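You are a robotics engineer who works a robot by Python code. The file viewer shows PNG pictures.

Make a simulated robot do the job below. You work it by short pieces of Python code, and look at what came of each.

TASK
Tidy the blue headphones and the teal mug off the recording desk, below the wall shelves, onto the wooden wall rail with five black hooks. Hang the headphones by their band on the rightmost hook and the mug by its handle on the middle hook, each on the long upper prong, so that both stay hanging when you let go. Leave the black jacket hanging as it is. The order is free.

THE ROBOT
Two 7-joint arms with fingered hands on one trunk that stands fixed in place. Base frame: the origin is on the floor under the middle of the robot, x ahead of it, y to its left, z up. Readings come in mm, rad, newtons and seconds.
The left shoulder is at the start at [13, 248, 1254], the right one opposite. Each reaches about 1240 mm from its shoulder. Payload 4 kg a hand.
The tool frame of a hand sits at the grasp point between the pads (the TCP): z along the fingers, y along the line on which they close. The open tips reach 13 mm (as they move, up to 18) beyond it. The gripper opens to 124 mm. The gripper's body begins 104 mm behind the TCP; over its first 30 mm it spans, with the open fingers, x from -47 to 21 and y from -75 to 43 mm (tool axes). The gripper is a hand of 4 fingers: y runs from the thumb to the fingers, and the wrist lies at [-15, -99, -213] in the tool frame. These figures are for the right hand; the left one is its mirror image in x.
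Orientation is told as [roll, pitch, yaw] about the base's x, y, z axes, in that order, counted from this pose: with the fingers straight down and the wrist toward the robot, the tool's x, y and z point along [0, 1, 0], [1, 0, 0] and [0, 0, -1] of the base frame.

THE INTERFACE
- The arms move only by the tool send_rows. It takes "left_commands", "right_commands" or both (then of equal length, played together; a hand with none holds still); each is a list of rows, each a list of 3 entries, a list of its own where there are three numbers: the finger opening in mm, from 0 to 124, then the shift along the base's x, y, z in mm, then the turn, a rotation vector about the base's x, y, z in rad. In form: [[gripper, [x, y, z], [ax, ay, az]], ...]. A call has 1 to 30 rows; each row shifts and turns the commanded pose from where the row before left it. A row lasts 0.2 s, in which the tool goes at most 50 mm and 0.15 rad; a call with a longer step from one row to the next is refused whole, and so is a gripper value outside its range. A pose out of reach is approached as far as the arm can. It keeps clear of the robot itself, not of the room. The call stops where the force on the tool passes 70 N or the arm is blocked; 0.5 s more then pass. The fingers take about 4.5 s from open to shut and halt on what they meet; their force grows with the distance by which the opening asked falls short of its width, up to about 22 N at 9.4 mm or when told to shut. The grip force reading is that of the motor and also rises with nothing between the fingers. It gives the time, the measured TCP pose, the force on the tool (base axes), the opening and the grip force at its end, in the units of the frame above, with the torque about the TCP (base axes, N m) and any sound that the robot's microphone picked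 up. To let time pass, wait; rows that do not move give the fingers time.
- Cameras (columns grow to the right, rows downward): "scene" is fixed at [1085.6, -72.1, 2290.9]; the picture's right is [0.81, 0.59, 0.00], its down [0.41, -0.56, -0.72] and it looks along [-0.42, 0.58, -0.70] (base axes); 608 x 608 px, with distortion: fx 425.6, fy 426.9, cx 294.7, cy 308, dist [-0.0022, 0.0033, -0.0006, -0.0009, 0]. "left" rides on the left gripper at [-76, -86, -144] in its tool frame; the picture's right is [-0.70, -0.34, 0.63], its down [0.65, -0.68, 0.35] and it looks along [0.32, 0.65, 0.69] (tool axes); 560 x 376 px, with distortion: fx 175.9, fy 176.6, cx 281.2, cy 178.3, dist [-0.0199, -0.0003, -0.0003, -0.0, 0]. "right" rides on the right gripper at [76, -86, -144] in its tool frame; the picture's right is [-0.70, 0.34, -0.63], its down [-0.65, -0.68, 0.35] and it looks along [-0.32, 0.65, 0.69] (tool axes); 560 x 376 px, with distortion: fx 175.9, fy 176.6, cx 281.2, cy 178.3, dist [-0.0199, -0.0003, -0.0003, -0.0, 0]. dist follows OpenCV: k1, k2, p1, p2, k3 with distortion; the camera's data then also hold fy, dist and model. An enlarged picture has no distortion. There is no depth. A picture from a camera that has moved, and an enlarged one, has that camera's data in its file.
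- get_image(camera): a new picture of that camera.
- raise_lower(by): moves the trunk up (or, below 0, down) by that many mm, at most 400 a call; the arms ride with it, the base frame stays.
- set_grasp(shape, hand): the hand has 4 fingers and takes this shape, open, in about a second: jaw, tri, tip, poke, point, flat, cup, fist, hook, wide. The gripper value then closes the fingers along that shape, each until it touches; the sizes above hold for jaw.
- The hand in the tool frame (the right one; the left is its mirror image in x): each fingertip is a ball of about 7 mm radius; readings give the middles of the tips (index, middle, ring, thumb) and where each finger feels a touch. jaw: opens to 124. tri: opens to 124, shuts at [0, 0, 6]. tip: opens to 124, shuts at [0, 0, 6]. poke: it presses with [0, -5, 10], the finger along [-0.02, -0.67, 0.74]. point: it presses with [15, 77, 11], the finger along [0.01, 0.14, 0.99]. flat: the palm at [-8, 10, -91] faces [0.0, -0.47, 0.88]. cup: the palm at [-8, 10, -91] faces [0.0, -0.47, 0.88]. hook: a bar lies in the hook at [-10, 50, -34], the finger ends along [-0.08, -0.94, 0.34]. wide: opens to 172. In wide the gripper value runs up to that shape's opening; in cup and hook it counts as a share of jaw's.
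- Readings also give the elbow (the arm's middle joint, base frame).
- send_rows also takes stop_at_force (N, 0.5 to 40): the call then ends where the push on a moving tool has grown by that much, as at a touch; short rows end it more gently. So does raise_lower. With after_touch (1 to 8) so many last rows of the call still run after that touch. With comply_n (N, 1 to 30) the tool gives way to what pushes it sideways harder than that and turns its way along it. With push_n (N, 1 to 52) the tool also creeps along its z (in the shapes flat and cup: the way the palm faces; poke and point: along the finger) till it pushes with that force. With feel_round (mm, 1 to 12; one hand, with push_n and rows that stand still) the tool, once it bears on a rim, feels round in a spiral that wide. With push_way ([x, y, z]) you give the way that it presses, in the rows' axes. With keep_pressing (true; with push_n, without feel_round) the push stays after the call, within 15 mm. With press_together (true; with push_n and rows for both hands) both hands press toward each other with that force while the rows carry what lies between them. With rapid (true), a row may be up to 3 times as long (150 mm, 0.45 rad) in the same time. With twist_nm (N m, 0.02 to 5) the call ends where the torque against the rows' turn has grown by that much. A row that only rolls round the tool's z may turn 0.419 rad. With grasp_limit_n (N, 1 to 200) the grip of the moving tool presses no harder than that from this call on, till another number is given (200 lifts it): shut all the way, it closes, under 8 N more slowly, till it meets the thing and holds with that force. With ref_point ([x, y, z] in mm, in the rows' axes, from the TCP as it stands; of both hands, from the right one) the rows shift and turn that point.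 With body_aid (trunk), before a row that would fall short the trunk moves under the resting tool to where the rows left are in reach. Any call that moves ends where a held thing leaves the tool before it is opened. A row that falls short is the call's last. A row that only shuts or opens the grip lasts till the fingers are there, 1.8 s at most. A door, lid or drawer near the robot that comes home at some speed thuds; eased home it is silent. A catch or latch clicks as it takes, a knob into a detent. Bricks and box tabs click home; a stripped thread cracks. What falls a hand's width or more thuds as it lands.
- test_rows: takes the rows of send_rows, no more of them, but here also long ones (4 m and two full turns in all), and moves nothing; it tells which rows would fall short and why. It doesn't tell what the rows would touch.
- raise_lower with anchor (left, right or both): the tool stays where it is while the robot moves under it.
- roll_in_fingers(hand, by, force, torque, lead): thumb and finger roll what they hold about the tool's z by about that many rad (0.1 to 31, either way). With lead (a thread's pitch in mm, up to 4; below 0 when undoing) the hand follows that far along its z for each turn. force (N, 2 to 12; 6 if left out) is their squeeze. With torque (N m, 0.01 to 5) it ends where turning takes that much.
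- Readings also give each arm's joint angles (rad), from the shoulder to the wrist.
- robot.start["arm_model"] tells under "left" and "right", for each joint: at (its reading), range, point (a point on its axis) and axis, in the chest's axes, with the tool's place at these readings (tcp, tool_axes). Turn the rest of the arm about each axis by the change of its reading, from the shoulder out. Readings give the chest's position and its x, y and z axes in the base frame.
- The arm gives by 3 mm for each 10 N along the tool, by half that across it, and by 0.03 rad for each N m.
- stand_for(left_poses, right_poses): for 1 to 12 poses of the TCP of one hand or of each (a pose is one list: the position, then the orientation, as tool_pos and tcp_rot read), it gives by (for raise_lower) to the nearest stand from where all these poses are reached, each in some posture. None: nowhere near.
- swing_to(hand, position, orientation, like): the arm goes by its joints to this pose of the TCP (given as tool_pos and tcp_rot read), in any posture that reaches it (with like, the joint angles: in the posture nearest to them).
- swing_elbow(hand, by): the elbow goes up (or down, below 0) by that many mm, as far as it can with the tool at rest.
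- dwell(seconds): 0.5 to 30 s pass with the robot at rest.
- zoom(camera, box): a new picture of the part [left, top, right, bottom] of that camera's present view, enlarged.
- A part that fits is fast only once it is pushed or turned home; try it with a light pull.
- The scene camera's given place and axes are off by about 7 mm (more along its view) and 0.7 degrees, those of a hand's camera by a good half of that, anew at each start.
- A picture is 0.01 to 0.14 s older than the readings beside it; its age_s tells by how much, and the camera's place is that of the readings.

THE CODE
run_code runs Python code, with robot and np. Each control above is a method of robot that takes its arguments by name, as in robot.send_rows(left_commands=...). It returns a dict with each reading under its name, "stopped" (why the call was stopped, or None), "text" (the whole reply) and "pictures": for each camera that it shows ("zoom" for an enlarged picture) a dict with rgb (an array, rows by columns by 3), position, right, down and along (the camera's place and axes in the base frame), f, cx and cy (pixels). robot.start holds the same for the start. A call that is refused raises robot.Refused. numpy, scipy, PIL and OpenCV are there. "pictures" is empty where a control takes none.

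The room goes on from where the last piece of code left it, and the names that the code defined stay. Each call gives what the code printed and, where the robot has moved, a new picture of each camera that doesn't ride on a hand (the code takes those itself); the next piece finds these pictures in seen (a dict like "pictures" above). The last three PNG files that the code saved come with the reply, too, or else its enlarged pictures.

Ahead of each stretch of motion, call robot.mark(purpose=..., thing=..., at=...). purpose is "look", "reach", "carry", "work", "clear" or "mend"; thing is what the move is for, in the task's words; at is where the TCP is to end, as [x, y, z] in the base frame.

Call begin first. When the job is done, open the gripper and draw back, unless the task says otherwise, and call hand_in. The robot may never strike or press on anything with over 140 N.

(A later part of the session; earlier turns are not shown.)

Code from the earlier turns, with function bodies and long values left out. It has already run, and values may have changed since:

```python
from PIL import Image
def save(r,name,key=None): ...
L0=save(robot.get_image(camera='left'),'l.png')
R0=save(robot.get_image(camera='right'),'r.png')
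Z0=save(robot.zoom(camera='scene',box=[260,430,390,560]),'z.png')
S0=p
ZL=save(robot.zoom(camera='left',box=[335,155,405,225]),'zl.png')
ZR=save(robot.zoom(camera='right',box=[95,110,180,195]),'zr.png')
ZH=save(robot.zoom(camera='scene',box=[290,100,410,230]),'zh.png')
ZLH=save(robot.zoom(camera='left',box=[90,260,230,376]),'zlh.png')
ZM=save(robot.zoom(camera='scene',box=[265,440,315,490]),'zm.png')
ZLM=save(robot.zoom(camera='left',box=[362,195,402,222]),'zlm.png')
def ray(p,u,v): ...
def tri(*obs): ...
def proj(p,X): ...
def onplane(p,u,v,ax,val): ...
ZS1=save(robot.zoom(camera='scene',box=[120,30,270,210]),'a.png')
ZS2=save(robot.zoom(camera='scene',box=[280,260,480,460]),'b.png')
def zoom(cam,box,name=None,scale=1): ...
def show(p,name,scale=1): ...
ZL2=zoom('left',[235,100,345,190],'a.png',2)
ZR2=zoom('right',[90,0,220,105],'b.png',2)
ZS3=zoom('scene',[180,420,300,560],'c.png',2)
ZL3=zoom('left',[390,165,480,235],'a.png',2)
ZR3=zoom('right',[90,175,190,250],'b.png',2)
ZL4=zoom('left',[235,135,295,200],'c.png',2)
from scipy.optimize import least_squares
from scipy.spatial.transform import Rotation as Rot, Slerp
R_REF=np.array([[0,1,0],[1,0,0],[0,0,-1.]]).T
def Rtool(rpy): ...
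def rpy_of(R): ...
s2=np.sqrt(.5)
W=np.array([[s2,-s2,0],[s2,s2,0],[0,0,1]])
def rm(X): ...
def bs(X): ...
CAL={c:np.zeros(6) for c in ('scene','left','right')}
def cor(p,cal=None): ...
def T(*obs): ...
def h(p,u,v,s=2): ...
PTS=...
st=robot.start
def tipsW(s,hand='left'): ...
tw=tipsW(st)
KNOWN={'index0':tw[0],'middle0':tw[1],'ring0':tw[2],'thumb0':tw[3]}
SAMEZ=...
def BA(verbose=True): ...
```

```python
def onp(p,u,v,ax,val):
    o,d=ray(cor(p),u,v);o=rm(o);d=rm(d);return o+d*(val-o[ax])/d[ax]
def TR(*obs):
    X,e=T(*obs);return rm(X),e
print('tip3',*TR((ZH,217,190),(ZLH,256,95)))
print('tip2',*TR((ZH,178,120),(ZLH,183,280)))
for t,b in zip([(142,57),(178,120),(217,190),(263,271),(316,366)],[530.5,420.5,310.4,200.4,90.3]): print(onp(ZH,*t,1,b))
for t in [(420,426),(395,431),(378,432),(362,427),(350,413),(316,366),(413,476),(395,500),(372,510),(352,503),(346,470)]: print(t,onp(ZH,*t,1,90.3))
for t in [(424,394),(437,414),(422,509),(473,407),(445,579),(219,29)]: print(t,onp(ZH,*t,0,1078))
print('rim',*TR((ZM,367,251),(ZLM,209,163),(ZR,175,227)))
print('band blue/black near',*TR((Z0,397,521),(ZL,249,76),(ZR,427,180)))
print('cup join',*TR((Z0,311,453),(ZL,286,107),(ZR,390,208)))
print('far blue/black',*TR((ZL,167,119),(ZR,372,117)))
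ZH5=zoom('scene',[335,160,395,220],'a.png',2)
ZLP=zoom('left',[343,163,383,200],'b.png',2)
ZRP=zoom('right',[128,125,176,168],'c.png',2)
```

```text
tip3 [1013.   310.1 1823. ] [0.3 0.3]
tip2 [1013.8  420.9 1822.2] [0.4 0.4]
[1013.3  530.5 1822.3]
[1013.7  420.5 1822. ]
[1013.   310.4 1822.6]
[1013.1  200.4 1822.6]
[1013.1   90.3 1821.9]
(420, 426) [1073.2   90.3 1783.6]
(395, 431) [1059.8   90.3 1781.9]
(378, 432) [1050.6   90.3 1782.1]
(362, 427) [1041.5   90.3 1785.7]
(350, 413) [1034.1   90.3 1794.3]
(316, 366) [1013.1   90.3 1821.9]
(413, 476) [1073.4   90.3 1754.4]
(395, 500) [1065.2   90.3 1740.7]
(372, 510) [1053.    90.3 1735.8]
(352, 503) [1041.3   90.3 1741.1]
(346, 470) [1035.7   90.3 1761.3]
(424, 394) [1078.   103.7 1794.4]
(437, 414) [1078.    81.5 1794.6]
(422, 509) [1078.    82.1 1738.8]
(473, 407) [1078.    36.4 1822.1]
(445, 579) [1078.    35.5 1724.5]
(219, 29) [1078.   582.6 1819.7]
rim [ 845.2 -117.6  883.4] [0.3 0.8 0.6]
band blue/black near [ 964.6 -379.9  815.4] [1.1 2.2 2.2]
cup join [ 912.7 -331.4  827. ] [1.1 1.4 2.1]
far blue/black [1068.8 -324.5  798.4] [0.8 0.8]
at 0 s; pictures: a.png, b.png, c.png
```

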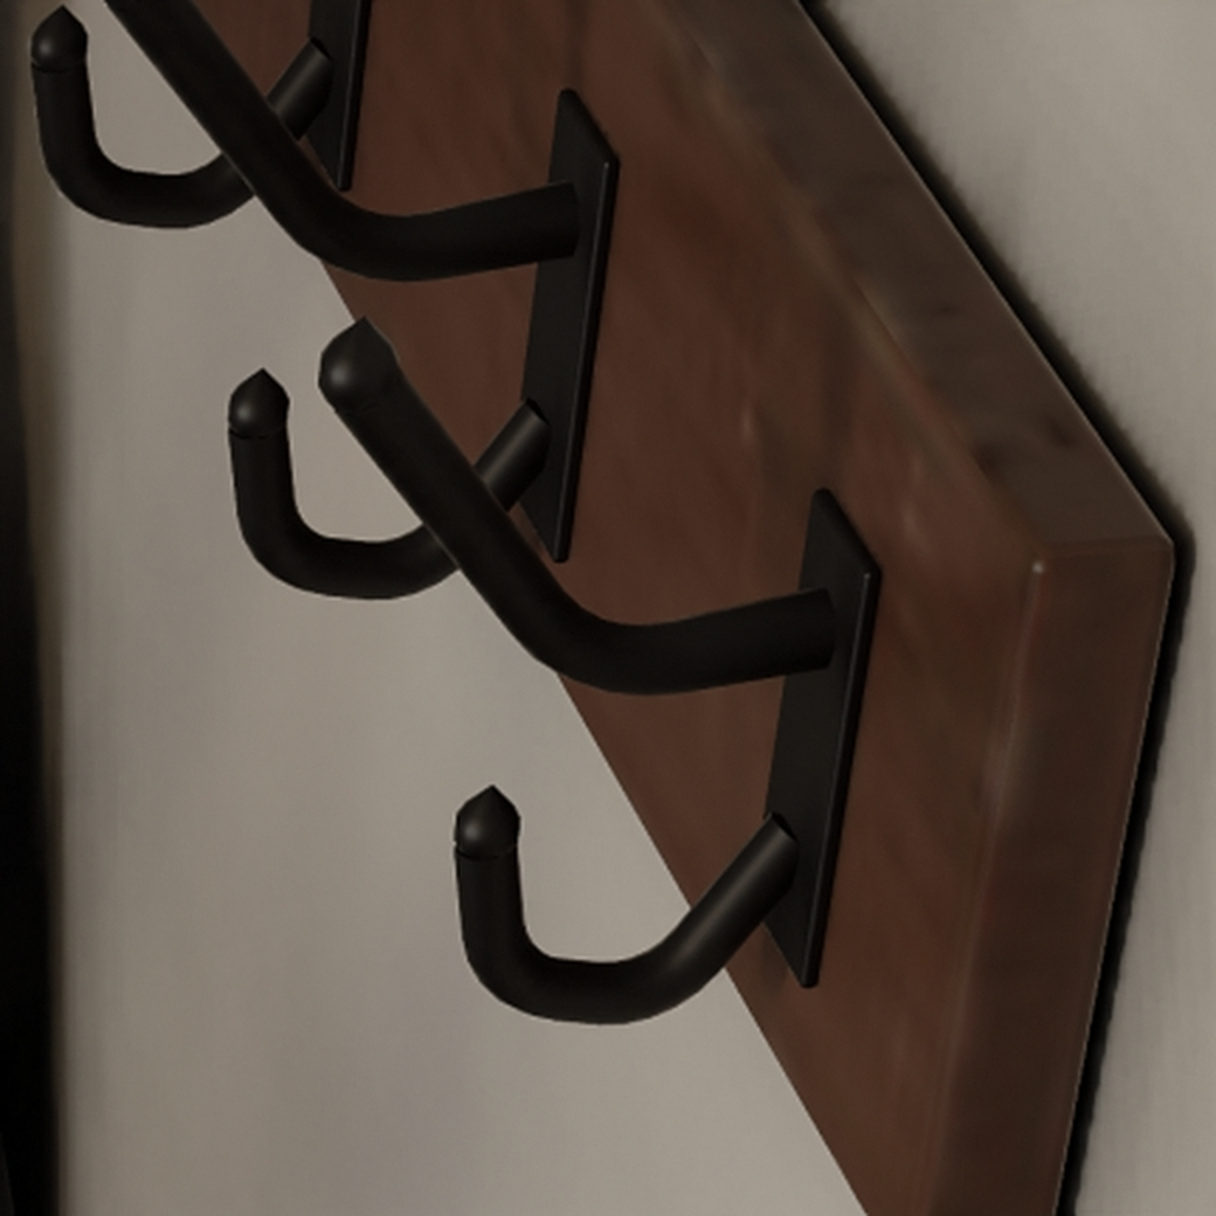

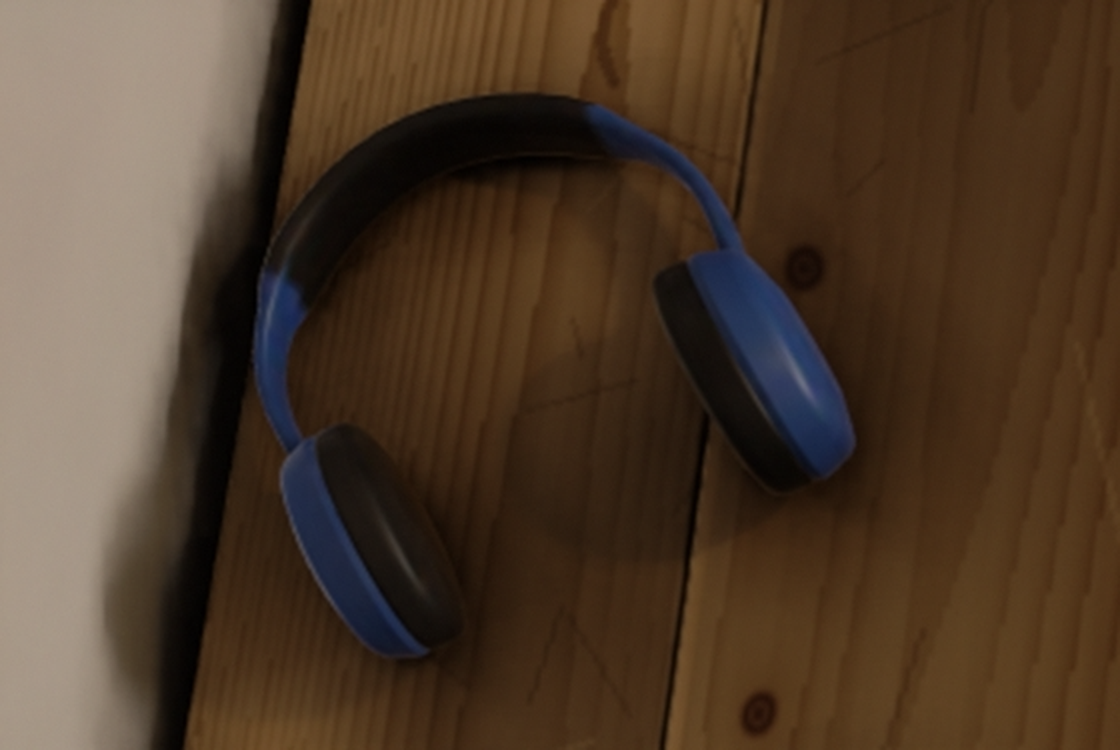

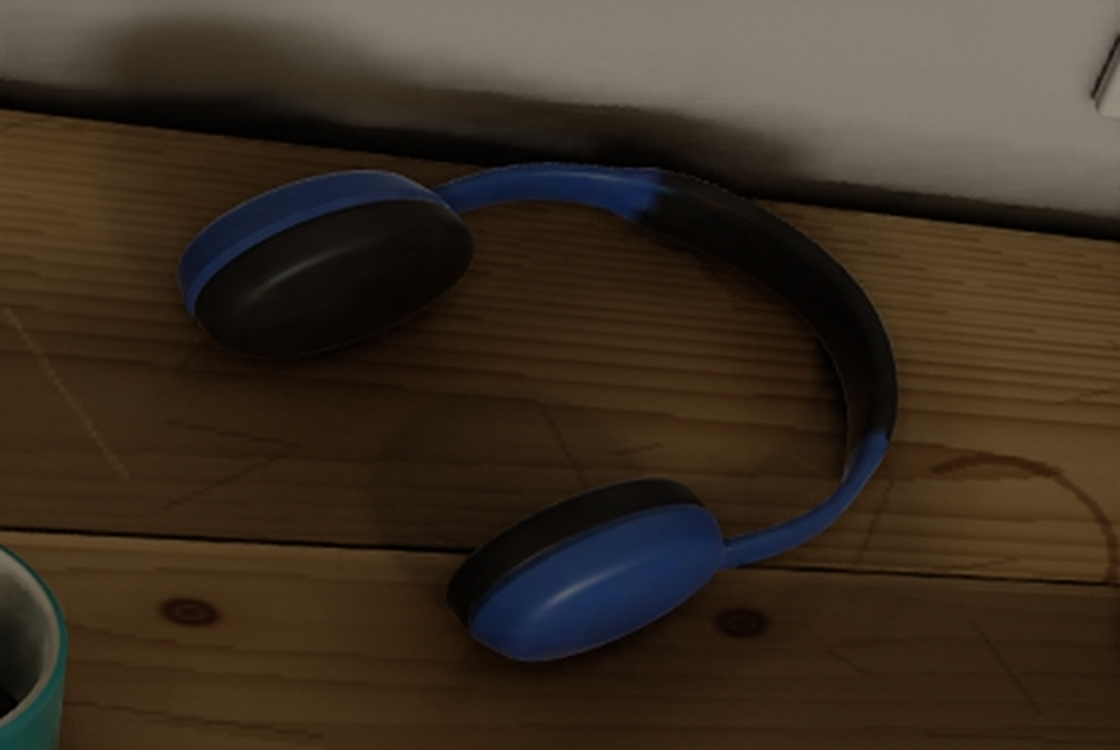

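```python
ZRM=zoom('right',[98,150,128,182],'a.png',2)
ZMH=zoom('scene',[270,458,292,480],'b.png',2)
def circ(P):
    P=np.array(P)[:,:2];A=np.c_[2*P,np.ones(len(P))];s=np.linalg.lstsq(A,(P**2).sum(1),rcond=None)[0];return s[:2],np.sqrt(s[2]+s[0]**2+s[1]**2)
print(circ([onp(ZM,*t,2,883) for t in [(230,250),(360,125),(503,255),(372,380),(268,166),(466,168)]]))
print(circ([onp(ZLM,*t,2,883) for t in [(107,162),(200,73),(312,170),(215,255)]]))
print('floor', onp(ZM,365,283,2,797),onp(ZM,273,326,2,797),onp(ZM,458,332,2,797))
for z in (790,795,800,810,820):
    print(z,circ([onp(ZM,*t,2,z) for t in [(365,283),(273,326),(458,332),(315,292),(415,295)]]),circ([onp(ZLM,*t,2,z) for t in [(175,205),(250,135),(299,145),(195,158),(190,245)]]))
print('bottom front',onp(ZM,365,518,2,790),onp(ZLM,270,294,2,790))
```

```text
(array([ 845.4, -117.4]), np.float64(38.94617585907842))
(array([ 845.2, -117.7]), np.float64(38.93406437452087))
floor [850.9 -85.1 797. ] [821.2 -94.  797. ] [ 876. -105.  797.]
790 (array([ 845.3, -115.1]), np.float64(34.178513043836844)) (array([ 846.7, -119.5]), np.float64(33.05542949358226))
795 (array([ 844.9, -117.4]), np.float64(34.06505014172013)) (array([ 845.5, -118.6]), np.float64(32.91639125620931))
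800 (array([ 844.5, -119.8]), np.float64(33.95158723963078)) (array([ 844.3, -117.6]), np.float64(32.77735301884169))
810 (array([ 843.6, -124.4]), np.float64(33.72466143541626)) (array([ 842. , -115.7]), np.float64(32.49927654411824))
820 (array([ 842.8, -129.1]), np.float64(33.497735631231656)) (array([ 839.6, -113.9]), np.float64(32.22120006939751))
bottom front [ 839.4 -153.5  790. ] [837.4 -81.4 790. ]
at 0 s; pictures: a.png, b.png
```

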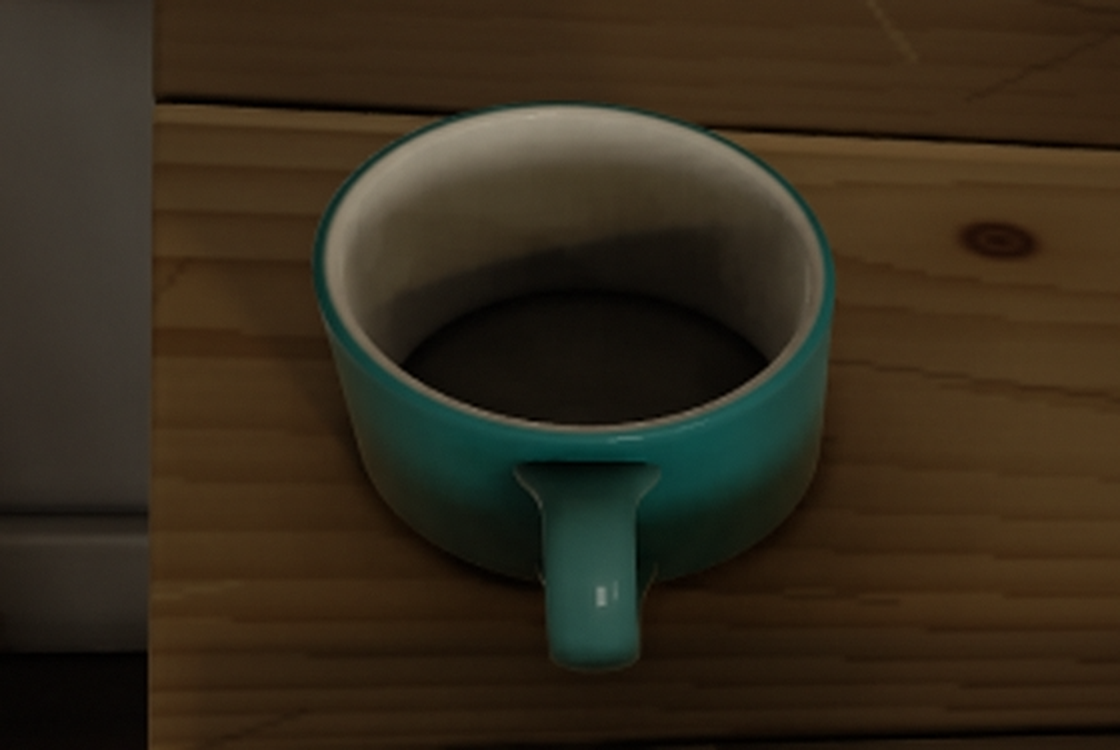

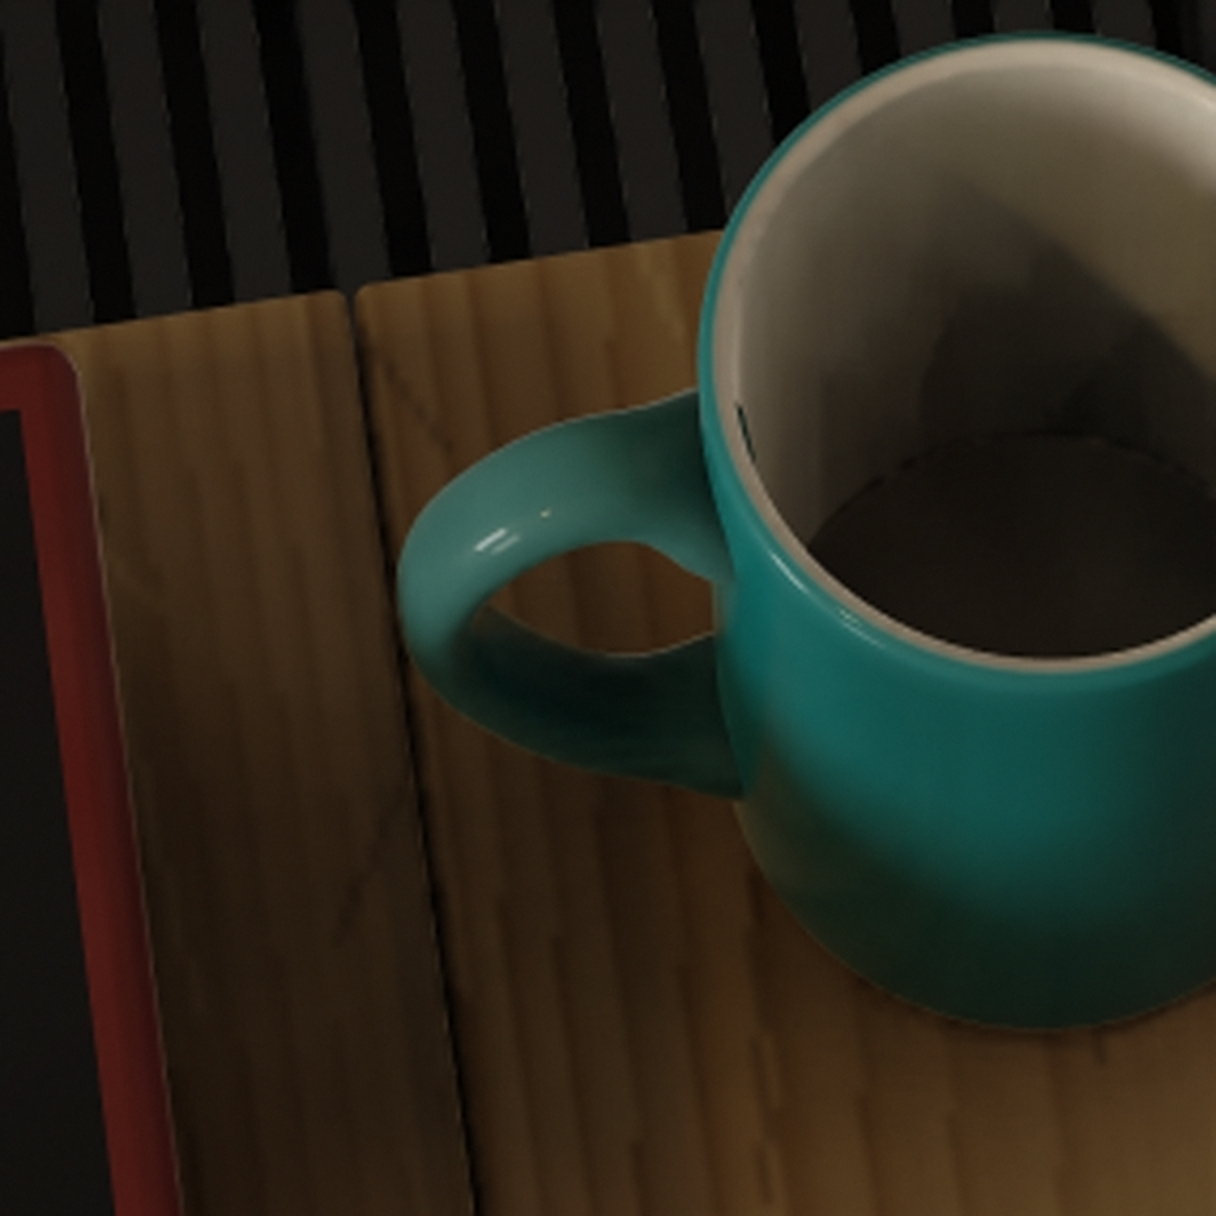

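```python
from scipy.spatial import ConvexHull
MC=np.array([845.3,-117.5,788.7]);MR=39;MH=95
def handle_pts(q,nt=60,nc=24):
    phi,A,B,zc,w,t,ex=q
    th=np.linspace(-np.pi/2,np.pi/2,nt)
    rr=(np.abs(np.cos(th)/A)**ex+np.abs(np.sin(th)/B)**ex)**(-1/ex)
    c=np.stack([MR+rr*np.cos(th),zc+rr*np.sin(th)],1)
    tg=np.gradient(c,axis=0);tg/=np.linalg.norm(tg,axis=1)[:,None];n=np.stack([tg[:,1],-tg[:,0]],1)
    s=np.linspace(0,2*np.pi,nc,endpoint=False);f=lambda v:np.sign(v)*np.abs(v)**.8
    rz=c[:,None,:]+n[:,None,:]*(t/2*f(np.cos(s)))[None,:,None]
    l=np.broadcast_to(w/2*f(np.sin(s)),rz.shape[:2])
    return np.stack([rz[...,0],l,rz[...,1]],-1)   # mug frame: x to handle, y across, z up
def mugR(phi): return Rot.from_euler('z',phi).as_matrix()
sil={0:(ZMH,[(600,413),(520,438),(450,484),(408,535),(397,595),(415,660),(470,722),(540,756),(610,775),(620,540),(560,555),(510,583),(520,628),(570,648),(630,655)],2),
1:(ZRM,[(542,540),(545,600),(548,645),(595,672),(640,645),(637,590),(636,535)],2),
2:(ZLM,[(360,172),(395,178),(420,187),(433,208),(425,229),(395,235),(365,237)],1)}
def sd_sil(q):
    P=handle_pts(q);r=[]
    for p,pts,s in sil.values():
        pc=cor(p);uv=proj(pc,bs(MC+P.reshape(-1,3)@mugR(q[0]).T)).reshape(P.shape[0],-1,2)
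        sc=np.dot(bs(MC)-pc['position'],pc['along'])/pc['f']
        pts=(np.array(pts)+.5)/s-.5;best=np.full(len(pts),1e9)
        for i in range(len(uv)-1):
            E=ConvexHull(np.vstack([uv[i],uv[i+1]])).equations
            best=np.minimum(best,(pts@E[:,:2].T+E[:,2]).max(1))
        r.append(best*sc)
    return np.concatenate(r)
s=least_squares(sd_sil,[np.pi+.03,31,29,50,13,8,2.2],x_scale=[.02,1,1,1,1,1,.2],diff_step=1e-3)
HQ=s.x;print(np.round(HQ,3).tolist(),np.degrees(HQ[0]),s.fun)
```

```text
[3.138, 36.037, 33.673, 52.631, 16.251, -0.0, 1.536] 179.7801312078845 [-0.3  0.1  0.1 -0.1  0.  -0.2 -0.3 -0.1  0.3  0.6 -0.7 -0.1 -0.2 -0.1 -0.3 -0.7 -0.5 -0.2  0.2 -0.2 -0.4 -0.1 -0.5  0.1 -0.2 -0.1 -0.3 -0.1  0.3]
at 0 s; pictures: none, as the robot has not moved
```

```python
for t0 in (6,7.5,9):
    s=least_squares(lambda q:np.r_[sd_sil(q),(q[5]-t0)*3],[np.pi+.01,31,29,50,13,t0,2.2],x_scale=[.02,1,1,1,1,1,.2],diff_step=1e-3)
    print(np.round(s.x,2).tolist(),np.degrees(s.x[0]),np.sqrt(np.mean(s.fun**2)))
    if t0==7.5: HQ=s.x
print(st['text'])
```

```text
[3.15, 32.82, 33.6, 53.27, 14.33, 6.0, 1.74] 180.27869989369313 0.6718974051534778
[3.15, 32.06, 33.31, 53.33, 14.19, 7.47, 1.81] 180.2923430440897 0.6881255171483455
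[3.15, 31.33, 33.12, 53.36, 14.06, 8.92, 1.88] 180.29500714961878 0.7230641228739031
clock: 0.0
left_tool_pos: [410.1, 552.6, 1833.0]
left_tcp_rot: [-0.001, 0.0, 0.001]
left_ft_force: [-1.1, 0.1, -0.8]
left_torque: [0.0, 0.04, 0.02]
left_width: 123.8
left_gripper_force: 0.0
left_shape: jaw
left_fingertips: [[-7.0, 68.9, 4.5], [8.5, 69.1, 4.8], [26.1, 69.9, 0.1], [0.3, -69.1, 1.0]]
left_joint angles: [0.059, 2.423, 0.698, 1.045, 2.208, -1.813, 0.091]
left_elbow: [19.1, 570.7, 1659.9]
right_tool_pos: [431.8, 79.4, 1832.0]
right_tcp_rot: [0.002, -0.001, 0.001]
right_ft_force: [-0.6, 0.0, 0.3]
right_torque: [0.0, 0.0, -0.03]
right_width: 123.8
right_gripper_force: 0.1
right_shape: jaw
right_fingertips: [[7.5, 69.3, 4.3], [-9.5, 69.2, 5.8], [-26.0, 70.4, -0.2], [0.1, -69.1, 0.8]]
right_joint angles: [2.67, 0.136, -1.361, 1.025, 1.833, -2.012, 0.997]
right_elbow: [249.5, -283.6, 1718.5]
trunk travel left (down, up): [-410.0, 68.0]
chest position: [-25.3, 4.2, 1253.7]
chest axes: [[0.9999, 0.0001, -0.0143], [-0.0002, 1.0, -0.0033], [0.0143, 0.0033, 0.9999]]
at 0 s; pictures: none, as the robot has not moved
```

```python
def toolc(X,s): return (np.array(X)-np.array(s['left_tool_pos']))@Rtool(s['left_tcp_rot'])
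for n,o in {'pip':[(ZS1,402,479),h(ZL4,414,185)],'dip':[(ZS1,412,528),h(ZL4,617,300)],'tmcp':[(ZS1,279,415),h(L0,683,628,2.5)],'tip':[(ZS1,276,461),h(L0,782,697,2.5)],'mcp':[(ZS1,362,390),h(L0,535,390,2.5)],'tbase':[(ZS1,288,338),h(L0,455,520,2.5)]}.items():
    X,e=T(*o);print(n,toolc(X,st),e)
ZJ=zoom('scene',[240,130,380,335],'a.png',2)
ZLJ=zoom('left',[150,280,350,376],'b.png',2)
for f in ('a.png','b.png'):
    im=np.array(Image.open(f)).astype(float);Image.fromarray((255*(im/255)**.5).astype(np.uint8)).save(f)
```

```text
pip [-17.4  64.3 -49.2] [1. 1.]
dip [-17.   68.8 -18.4] [0.2 0.2]
tmcp [-13.9 -43.3 -61.9] [0. 0.]
tip [-10.  -59.2 -24.5] [0.2 0.2]
mcp [-10.7  31.6 -93.9] [2. 2.]
tbase [ -12.1  -25.  -114.7] [0.2 0.2]
at 0 s; pictures: a.png, b.png
```

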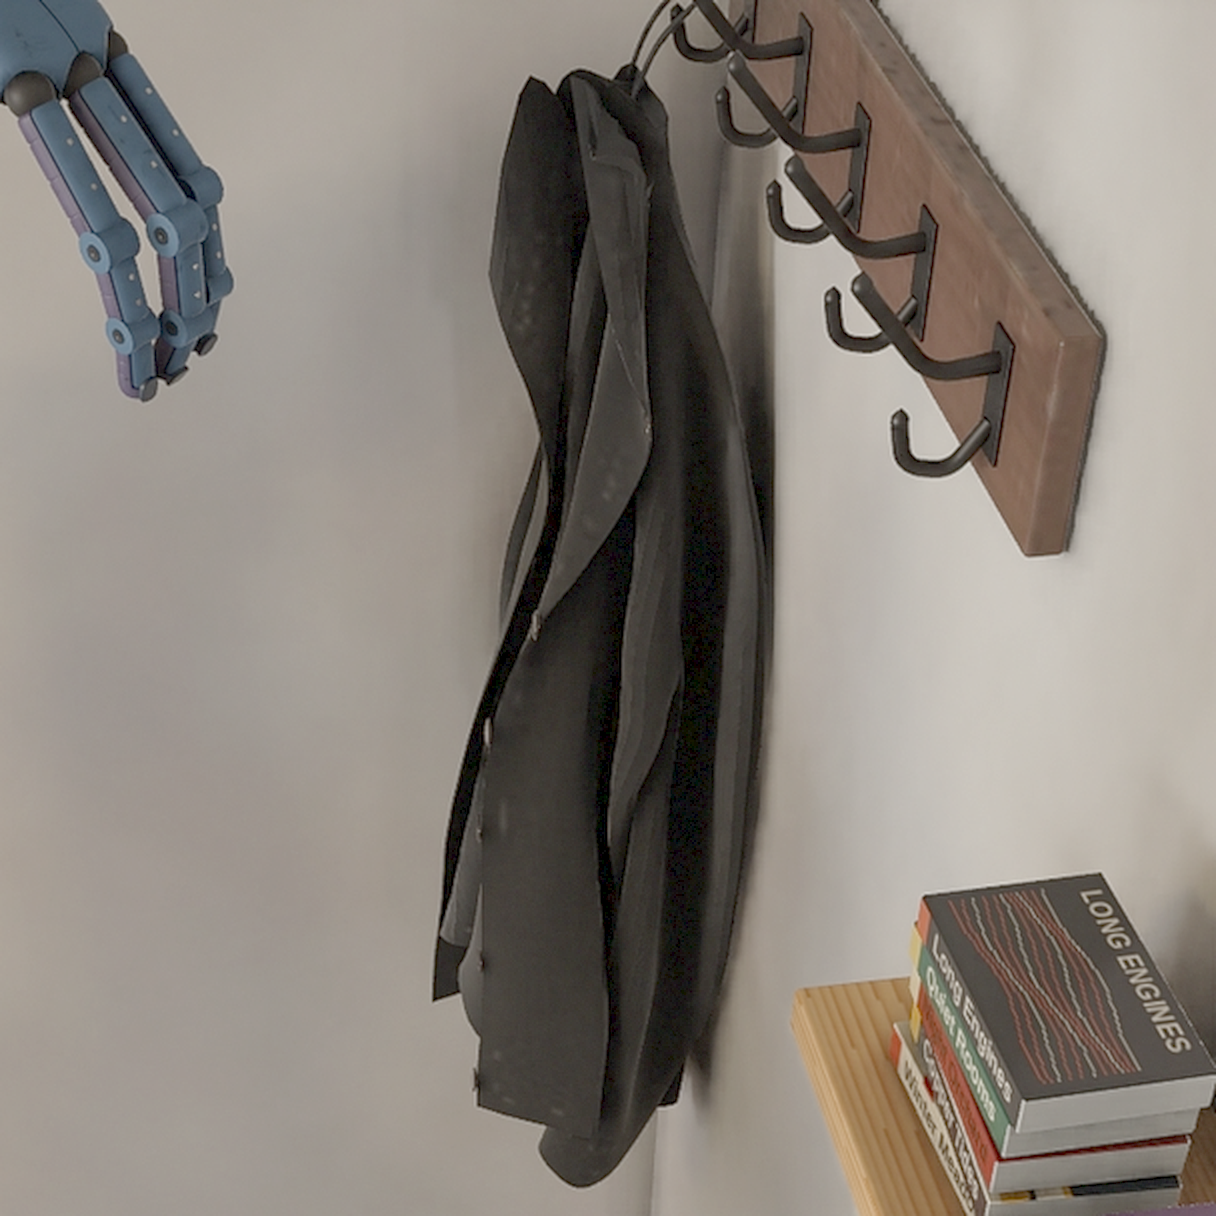

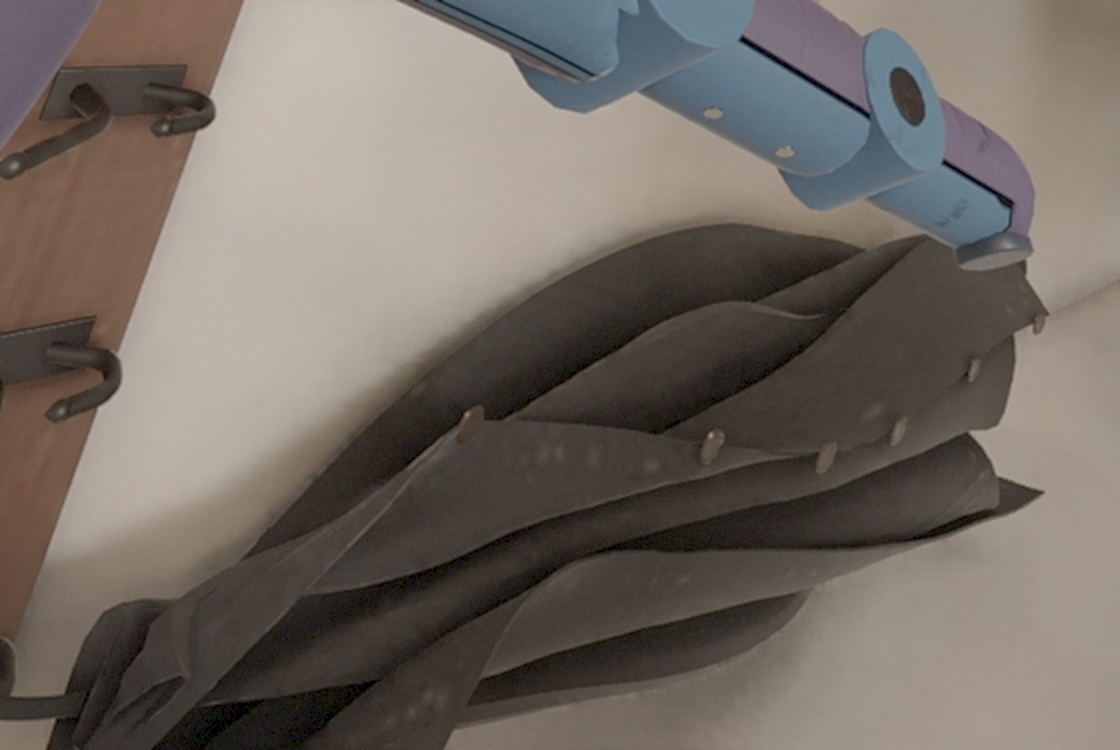

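```python
for a,b in [((648,430),(470,424)),((534,627),(712,447)),((487,730),(826,457)),((481,832),(898,432)),((477,1080),(1039,322)),((433,1000),(1043,492)),((595,158),(186,678))]:
    print(*TR(h(ZJ,*a),h(ZLJ,*b)))
print(onp(*h(ZJ,530,78),1,560),onp(*h(ZJ,490,270),1,560),onp(*h(ZJ,630,70),1,530))
print('room corner',onp(*h(L0,897,772,2.5),2,0),onp(S0,312,405,2,0))
AM=st['arm_model']['left'];AP=np.array(AM['point']);AA=np.array(AM['axis']);AA/=np.linalg.norm(AA,axis=1)[:,None];Q0=np.array(AM['at']);RNG=np.array(AM['range'])
CH=(np.array(st['chest position']),np.array(st['chest axes']).T)
def rod(a,t):
    K=np.array([[0,-a[2],a[1]],[a[2],0,-a[0]],[-a[1],a[0],0]]);return np.eye(3)+np.sin(t)*K+(1-np.cos(t))*K@K
def fk(q,ch=None):
    ch=ch or CH
    R=W.T@ch[1];t=rm(ch[0]);P=[];Ax=[]
    for i in range(7):
        P.append(R@AP[i]+t);Ax.append(R@AA[i]);Ri=rod(AA[i],q[i]-Q0[i]);t=t+R@(AP[i]-Ri@AP[i]);R=R@Ri
    return R@np.array(AM['tcp'])+t,R@np.array(AM['tool_axes']).T,np.array(P),np.array(Ax)
def ik(p,R,q,it=60,null=0.03):
    q=np.array(q,float);mid=RNG.mean(1);hw=(RNG[:,1]-RNG[:,0])/2
    for k in range(it):
        x,Rx,P,Ax=fk(q);e=np.r_[(p-x)/400,Rot.from_matrix(R@Rx.T).as_rotvec()]
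        if np.linalg.norm(e)<3e-4 and k>3: break
        J=np.vstack([np.cross(Ax,x-P).T/400,Ax.T]);free=np.ones(7)
        for _ in range(3):
            Jf=J*free;Ji=Jf.T@np.linalg.inv(Jf@Jf.T+1e-3*np.eye(6));dq=Ji@e
            if k<4: dq+=(np.eye(7)-Ji@Jf)@(-null*((q-mid)/hw)**3*free)
            bad=((q+dq<RNG[:,0])|(q+dq>RNG[:,1]))&(free>0)
            if not bad.any(): break
            free[bad]=0
        q=np.clip(q+dq*min(1,.3/(np.abs(dq).max()+1e-9)),RNG[:,0],RNG[:,1])
    x,Rx,_,_=fk(q)
    return q,np.linalg.norm(np.r_[(p-x),400*Rot.from_matrix(R@Rx.T).as_rotvec()])
print(fk(Q0)[0],rm(st['left_tool_pos']),fk(Q0)[2])
print('right',rm(st['right_tool_pos']),rm(st['right_elbow']))
```

```text
[1015.9  467.1 1546.3] [1.3 1.3]
[ 951.9  477.8 1409.4] [0.8 0.8]
[ 923.7  489.5 1325.1] [0.1 0.1]
[ 920.9  497.  1236.6] [0.7 0.7]
[ 910.7  461.6 1039.9] [0.4 0.4]
[ 896.8  584.8 1008.8] [0.4 0.4]
[ 987.2  504.6 1693.1] [0.2 0.2]
[ 960.3  560.  1716.7] [ 937.5  560.  1604.4] [1010.6  530.  1730.3]
room corner [1107.8  672.4    0. ] [1090.2  665.8    0. ]
[ 673.    98.5 1837. ] [ 680.7  100.8 1833. ] [[ 123.8  106.5 1255.1]
 [ 184.1  166.8 1255.2]
 [ 252.8  243.4 1372.5]
 [ 419.8  390.1 1663. ]
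 [ 488.8  344.  1797.3]
 [ 612.9  179.  2050.1]
 [ 636.5  155.7 2006.2]]
right [ 361.5 -249.2 1832. ] [ -24.1 -377.  1718.5]
at 0 s; pictures: none, as the robot has not moved
```

```python
def seg(a,b,ra,rb=None,n=4):
    rb=ra if rb is None else rb
    return [np.r_[np.array(a)*(1-s)+np.array(b)*s,ra*(1-s)+rb*s] for s in np.linspace(0,1,n)]
def hand_sph(w):
    ty=w/2+7;d=69-ty;S=[]
    for xk,xt,dz in((-8,-7,0),(14,9,0),(35,26,-5)):
        m=(xk,31,-94);p=((xk+xt)/2,66-.3*d+(6 if xk==14 else 0),-49+dz);q=(xt,70-.68*d,-18+dz);t=(xt,ty,5+dz)
        S+=seg(m,p,12,11)+seg(p,q,11,9)+seg(q,t,9,8)
    S+=seg((0,-25,-115),(0,-43+.3*d,-62),17,13)+seg((0,-43+.3*d,-62),(0,-59+.6*d,-24),13,10)+seg((0,-59+.6*d,-24),(0,-ty,3),10,8)
    for x in(-3,14,30): S+=seg((x,-45,-150),(x,20,-103),20,16,5)
    S+=seg((15,-62,-165),(15,-99,-213),37,54,3)+seg((-78,-90,-150),(0,-75,-178),24,12,5)+seg((-80,-100,-175),(0,-85,-190),12,12,5)
    return np.array(S)
HB=[530.5,420.5,310.4,200.4,90.3]
UP=np.array([(1075,1783.6),(1060,1782),(1050.6,1782.1),(1041.5,1785.7),(1034.1,1794.3),(1013.1,1822.2)])
LO=np.array([(1075,1756),(1065.2,1740.7),(1053,1735.8),(1041.3,1741.1),(1037,1750),(1035.7,1761.3)])
def dens(P,step=2):
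    s=np.r_[0,np.cumsum(np.linalg.norm(np.diff(P,axis=0),axis=1))];u=np.linspace(0,s[-1],int(s[-1]/step)+2)
    return np.stack([np.interp(u,s,P[:,i]) for i in range(P.shape[1])],1)
HOFF=np.zeros(3)
def prong(i,P): Q=dens(P);return np.c_[Q[:,0],np.full(len(Q),HB[i]),Q[:,1]]+HOFF
BOX={'wall':([1093,-3e3,0],[1300,3e3,3e3]),'side':([-3e3,660,0],[3e3,900,3e3]),'rail':([1077,35,1723],[1100,585,1822]),
'desk':([463,-2000,0],[1076,-48,789]),'kb':([475,-700,789],[736,-85,880]),'sh1':([914,-1500,1335],[1100,-98,1425]),'sh2':([955,-1500,1590],[1100,-98,1622]),'books':([975,-1500,1620],[1100,-140,1760]),
'console':([480,-1400,789],[1076,-720,1080]),'jack1':([955,490,1600],[1100,660,1735]),'jack2':([920,440,1400],[1100,660,1620]),'jack3':([890,400,950],[1100,660,1420]),
'rhand':([230,-400,1815],[460,-150,2100])}
def dbox(S,b):
    lo,hi=map(np.array,b);q=np.maximum(lo-S[:,:3],S[:,:3]-hi)
    return (np.linalg.norm(np.maximum(q,0),axis=1)+np.minimum(q.max(1),0)-S[:,3]).min()
def clear(S,hooks=True):
    d={k:dbox(S,b) for k,b in BOX.items()}
    if hooks:
        for i in range(5):
            Hp=np.vstack([prong(i,UP),prong(i,LO)]);d['hook%d'%(i+1)]=(np.linalg.norm(S[:,None,:3]-Hp,axis=2)-S[:,3:]-4.8).min()
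    return d
def place(S,p,R): return np.c_[S[:,:3]@R.T+p,S[:,3]]
def arm_sph(q):
    _,_,P,_=fk(q);return np.array(seg(P[1],P[3],70,62,8)+seg(P[3],P[5],60,48,10))
def top(d,n=3): return ', '.join('%s %.0f'%(k,v) for k,v in sorted(d.items(),key=lambda kv:kv[1])[:n])
def hangR(tau,rho,eta):
    tau,rho,eta=np.radians([tau,rho,eta])
    R0=np.array([[np.sin(tau),0,np.cos(tau)],[np.cos(tau),0,-np.sin(tau)],[0,1,0]]).T
    return R0@rod([1,0,0],eta)@rod([0,1,0],rho)
G_R=np.diag([-1.,1,-1]);G_p=np.array([2,0,65.])   # tool in mug frame
HOLE=np.array([53,0,54.])
Rm0=mugR(np.pi);pg=MC+Rm0@G_p;Rg=Rm0@G_R
def line(p0,R0,p1,R1,n):
    sl=Slerp([0,1],Rot.from_matrix([R0,R1]));return [(p0+(p1-p0)*s,sl(s).as_matrix()) for s in np.linspace(0,1,n+1)[1:]]
def follow(path,q):
    out=[]
    for p,R in path: q,e=ik(p,R,q);out.append((q,e))
    return out
p_now=rm(st['left_tool_pos']);R_now=W.T@Rtool(st['left_tcp_rot'])
o=follow(line(p_now,R_now,pg,Rg,30),Q0);qg=o[-1][0]
print('pick',np.round(qg,2).tolist(),max(e for _,e in o),fk(qg)[2][3])
for tau,rho,eta in [(45,0,0),(45,0,20),(45,15,20),(45,0,30),(45,15,30),(45,15,40),(35,15,30),(35,25,30),(30,10,25),(45,-15,20)]:
    Rm=hangR(tau,rho,eta);pm=np.array([1027,310.4,1790])-Rm@HOLE
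    pt=pm+Rm@G_p;Rt=Rm@G_R
    o=follow(line(pg,Rg,pt,Rt,30),qg);q=o[-1][0]
    print((tau,rho,eta),top(clear(place(hand_sph(95),pt,Rt))),'| q',np.round(q,2).tolist(),'err %.0f'%max(e for _,e in o),'elbow',fk(q)[2][3],'wrist',fk(q)[2][5],top(clear(arm_sph(q)),1))
```

```text
pick [-1.13, 1.98, 0.61, 1.68, 2.25, -0.45, -0.82] 0.030651466306412658 [ 669.8  343.9 1321.7]
(45, 0, 0) hook2 6, hook3 10, jack1 17 | q [-0.15, 2.05, 0.81, 0.5, 2.28, -1.63, 1.44] err 0 elbow [ 549.   438.  1510.1] wrist [ 910.2  534.6 1813.3] jack1 42
(45, 0, 20) hook2 18, hook3 19, rail 38 | q [-0.05, 2.04, 0.85, 0.7, 1.85, -1.61, 1.61] err 0 elbow [ 532.9  457.1 1511.7] wrist [ 860.2  487.2 1863.3] jack1 109
(45, 15, 20) hook2 1, hook3 26, rail 34 | q [-0.25, 2.24, 0.74, 0.27, 2.05, -1.82, 1.23] err 20 elbow [ 541.1  363.3 1580.2] wrist [ 883.2  489.9 1894.4] hook1 101
(45, 0, 30) hook2 21, hook3 25, rail 42 | q [-0.04, 2.05, 0.86, 0.78, 1.67, -1.64, 1.68] err 0 elbow [ 528.7  457.9 1516.4] wrist [ 840.4  455.  1883.2] hook2 134
(45, 15, 30) hook2 8, hook3 33, rail 43 | q [-0.28, 2.31, 0.74, 0.21, 1.92, -1.82, 1.23] err 9 elbow [ 538.1  335.2 1598.8] wrist [ 871.6  460.5 1922.4] hook2 125
(45, 15, 40) hook2 15, hook3 39, rail 49 | q [-0.3, 2.35, 0.74, 0.19, 1.78, -1.81, 1.25] err 0 elbow [ 534.6  312.7 1612.3] wrist [ 863.   425.7 1945.7] hook2 142
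(35, 15, 30) hook2 5, hook3 30, rail 34 | q [-0.11, 2.14, 0.81, 0.58, 1.75, -1.66, 1.35] err 0 elbow [ 527.1  421.2 1554.2] wrist [ 857.7  463.2 1901.5] hook2 127
(35, 25, 30) hook2 -4, rail 33, hook3 36 | q [-0.25, 2.29, 0.72, 0.28, 1.88, -1.77, 1.09] err 15 elbow [ 533.8  349.2 1596. ] wrist [ 869.7  456.7 1923.6] hook2 127
(30, 10, 25) hook2 4, hook3 23, rail 25 | q [-0.04, 2.01, 0.87, 0.77, 1.71, -1.54, 1.43] err 0 elbow [ 533.5  466.4 1500. ] wrist [ 851.2  479.  1861.4] jack1 115
(45, -15, 20) hook3 12, rail 36, hook2 37 | q [-0.0, 1.85, 0.99, 1.04, 1.6, -1.46, 1.96] err 0 elbow [ 547.3  498.6 1427.6] wrist [ 826.8  463.9 1817.9] side 99
at 0 s; pictures: none, as the robot has not moved
```

```python
from scipy.interpolate import PchipInterpolator, CubicSpline
from scipy.spatial.transform import RotationSpline
cur=st
def pose(s=None):
    s=s or cur;return rm(s['left_tool_pos']),W.T@Rtool(s['left_tcp_rot'])
def plan(wps,w0,v=45,om=.13,acc=3,start=None,ease=(1,1)):
    p0,R0=start or pose()
    P=np.array([p0]+[w[0] for w in wps],float);Rs=Rot.from_matrix([R0]+[w[1] for w in wps]);G=np.array([w0]+[w[2] for w in wps],float)
    d=np.maximum(np.linalg.norm(np.diff(P,axis=0),axis=1)/v,(Rs[1:]*Rs[:-1].inv()).magnitude()/om);t=np.r_[0,np.cumsum(np.maximum(d,1e-3))]
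    rv=(Rs*Rs[len(Rs)//2].inv()).as_rotvec()
    fp=PchipInterpolator(t,P);fr=PchipInterpolator(t,rv);fR=lambda u:Rot.from_rotvec(fr(u))*Rs[len(Rs)//2]
    u=np.linspace(0,t[-1],600);pp=fp(u);rr=fR(u)
    s=np.r_[0,np.cumsum(np.maximum(np.linalg.norm(np.diff(pp,axis=0),axis=1)/v,(rr[1:]*rr[:-1].inv()).magnitude()/om)+1e-9)]
    n=1
    while True:
        k=np.arange(n);sp=np.ones(n)
        if ease[0]: sp=np.minimum(sp,(k+1)/(acc+1))
        if ease[1]: sp=np.minimum(sp,(n-k)/(acc+1))
        if sp.sum()>=s[-1]: break
        n+=1
    uu=np.interp(np.cumsum(sp)/sp.sum()*s[-1],s,u)
    path=[(fp(x),fR(x).as_matrix(),float(np.interp(x,t,G))) for x in uu]
    return path,to_rows(path,(p0,R0))
def to_rows(path,start):
    rows=[];pl,Rl=start
    for p,R,g in path:
        rows.append([round(g,1),[float(x) for x in bs(p-pl)],[float(x) for x in bs(Rot.from_matrix(R@Rl.T).as_rotvec())]]);pl,Rl=p,R
    return rows
def check(path,load=None,q=None,every=2):
    q=np.array(cur['left_joint angles']) if q is None else q
    for i,(p,R,g) in enumerate(path):
        q,e=ik(p,R,q)
        if i%every==0 or i==len(path)-1:
            print(i,p,'hand:',top(clear(place(hand_sph(max(g,10) if load is None else load[1]),p,R)),2),'| arm:',top(clear(arm_sph(q)),2),'' if load is None else '| load: '+top(clear(place(load[0],p,R)),2),'| e %.0f'%e,np.round(q,1).tolist())
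    return q
def rep(r):
    global cur
    cur=r;p,R=pose()
    print('stopped',r['stopped'],'| t',r['clock'],'| room',p,'| F',rm(r['left_ft_force']),'tq',np.round(rm(r['left_torque']),2).tolist(),'| w',r['left_width'],'gf',r['left_gripper_force'],'| elbow',rm(r['left_elbow']),'q',r['left_joint angles'])
    print('tips',r['left_fingertips'],{k:v for k,v in r.items() if k not in st})
    global CH
    if 'chest position' in r: CH=(np.array(r['chest position']),np.array(r['chest axes']).T);print('chest',r['chest position'])
def go(rows,**kw):
    for i in range(0,len(rows),30):
        r=robot.send_rows(left_commands=rows[i:i+30],**kw)
        if r['stopped']: break
    rep(r);return r
path,rows=plan([(pg+[-18,22,260],Rg,112),(pg+[0,0,85],Rg,106)],124)
print(len(rows));check(path)
print(robot.test_rows(left_commands=rows)['text'])
```

```text
24
0 [ 683.6   96.8 1823. ] hand: hook5 251, rhand 254 | arm: side 202, rhand 320  | e 0 [0.1, 2.4, 0.7, 1.1, 2.2, -1.8, 0.1]
2 [ 697.6   77.2 1772.5] hand: hook5 239, rhand 253 | arm: side 182, rhand 318  | e 0 [0.0, 2.3, 0.7, 1.2, 2.2, -1.7, 0.1]
4 [ 718.8   47.7 1690.8] hand: sh2 209, books 234 | arm: side 161, hook5 291  | e 0 [0.0, 2.2, 0.8, 1.4, 2.2, -1.6, 0.0]
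6 [ 738.5   20.4 1608. ] hand: sh2 170, books 204 | arm: side 149, hook5 246  | e 0 [-0.1, 2.1, 0.8, 1.5, 2.2, -1.5, -0.0]
8 [ 756.8   -4.8 1524.2] hand: sh2 146, sh1 148 | arm: side 142, hook5 229  | e 0 [-0.1, 2.0, 0.7, 1.6, 2.2, -1.5, -0.1]
10 [ 773.7  -27.8 1439.4] hand: sh1 97, sh2 147 | arm: side 140, sh2 204  | e 0 [-0.2, 1.9, 0.7, 1.7, 2.1, -1.4, -0.2]
12 [ 789.3  -48.6 1353.9] hand: sh1 76, sh2 165 | arm: side 140, sh2 172  | e 0 [-0.3, 1.9, 0.7, 1.8, 2.1, -1.2, -0.3]
14 [ 803.5  -67.4 1267.6] hand: sh1 62, sh2 167 | arm: sh1 125, side 145  | e 0 [-0.4, 1.8, 0.6, 1.8, 2.1, -1.1, -0.4]
16 [ 816.3  -84.1 1180.7] hand: sh1 60, sh2 204 | arm: sh1 93, side 156  | e 0 [-0.5, 1.8, 0.6, 1.8, 2.1, -1.0, -0.5]
18 [ 827.8  -98.7 1093.3] hand: sh1 71, wall 196 | arm: sh1 77, jack3 171  | e 0 [-0.6, 1.9, 0.6, 1.8, 2.1, -0.8, -0.6]
20 [ 837.3 -110.4 1005.1] hand: sh1 104, kb 145 | arm: sh1 110, jack3 167  | e 0 [-0.8, 1.9, 0.5, 1.8, 2.1, -0.7, -0.6]
22 [ 842.3 -116.4  949.8] hand: kb 111, sh1 144 | arm: sh1 150, jack3 166  | e 0 [-0.9, 1.9, 0.6, 1.7, 2.2, -0.6, -0.7]
23 [ 843.3 -117.5  938.7] hand: kb 106, desk 137 | arm: sh1 159, jack3 166  | e 0 [-0.9, 2.0, 0.6, 1.7, 2.2, -0.6, -0.7]
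every row is in reach
left fingertips at the last pose, as now bent (base frame): [[721.0, 456.0, 934.0], [733.0, 468.0, 934.0], [746.0, 479.0, 939.0], [629.0, 559.0, 938.0]]
at 0 s; pictures: scene
```

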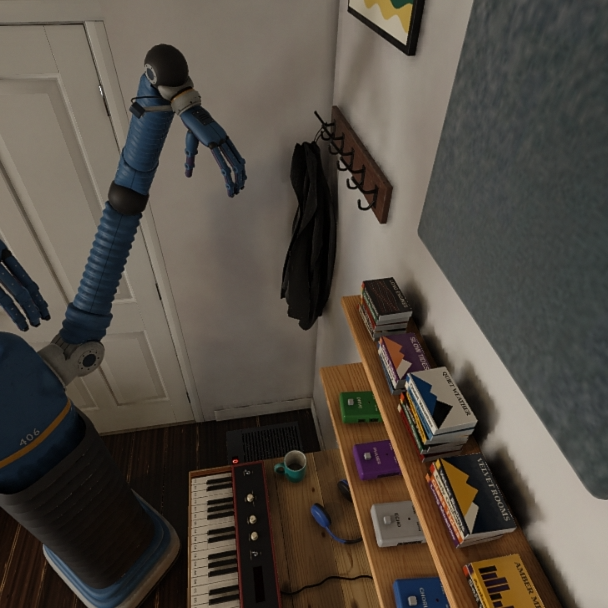

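```python
robot.mark(purpose='reach',thing='teal mug',at=bs(pg).tolist())
r=go(rows)
def img(cam,name=None,scale=1):
    p=robot.get_image(camera=cam)['pictures'][cam];p['cam']=cam
    if name: show(p,name,scale)
    return p
S1=cur
L1=img('left','a.png',2)
def zat(cam,Xroom,half,name=None,scale=2,ref=None,gam=None):
    ref=ref or (S0 if cam=='scene' else img(cam))
    pc=cor(ref);X=bs(Xroom);u,v=proj(pc,X)[0]
    c=proj(pc,X+half*np.vstack([np.eye(3),-np.eye(3)]));du=np.abs(c[:,0]-u).max();dv=np.abs(c[:,1]-v).max()
    Hh,Ww=ref['rgb'].shape[:2]
    p=zoom(cam,[max(0,u-du),max(0,v-dv),min(Ww,u+du),min(Hh,v+dv)],name,scale)
    if gam and name:
        im=np.array(Image.open(name)).astype(float);Image.fromarray((255*(im/255)**gam).astype(np.uint8)).save(name)
    return p
ZS4=zat('scene',MC+[0,0,110],110,'b.png')
```

```text
stopped None | t 6.1 | room [ 839.2 -118.1  940.4] | F [ 1.1  0.1 -0.8] tq [-0.01, -0.02, 0.05] | w 105.4 gf 0.1 | elbow [ 651.6  373.4 1353.7] q [-0.911, 1.944, 0.553, 1.752, 2.157, -0.571, -0.672]
tips [[-8.1, 60.0, 5.2], [9.1, 60.0, 5.4], [24.5, 61.4, -0.4], [0.0, -60.5, 4.5]] {"left joints allow a turn about the tool's z of": [2.618, -0.349]}
chest [-22.9, 5.0, 1252.9]
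at 6 s; pictures: scene, a.png, b.png
```

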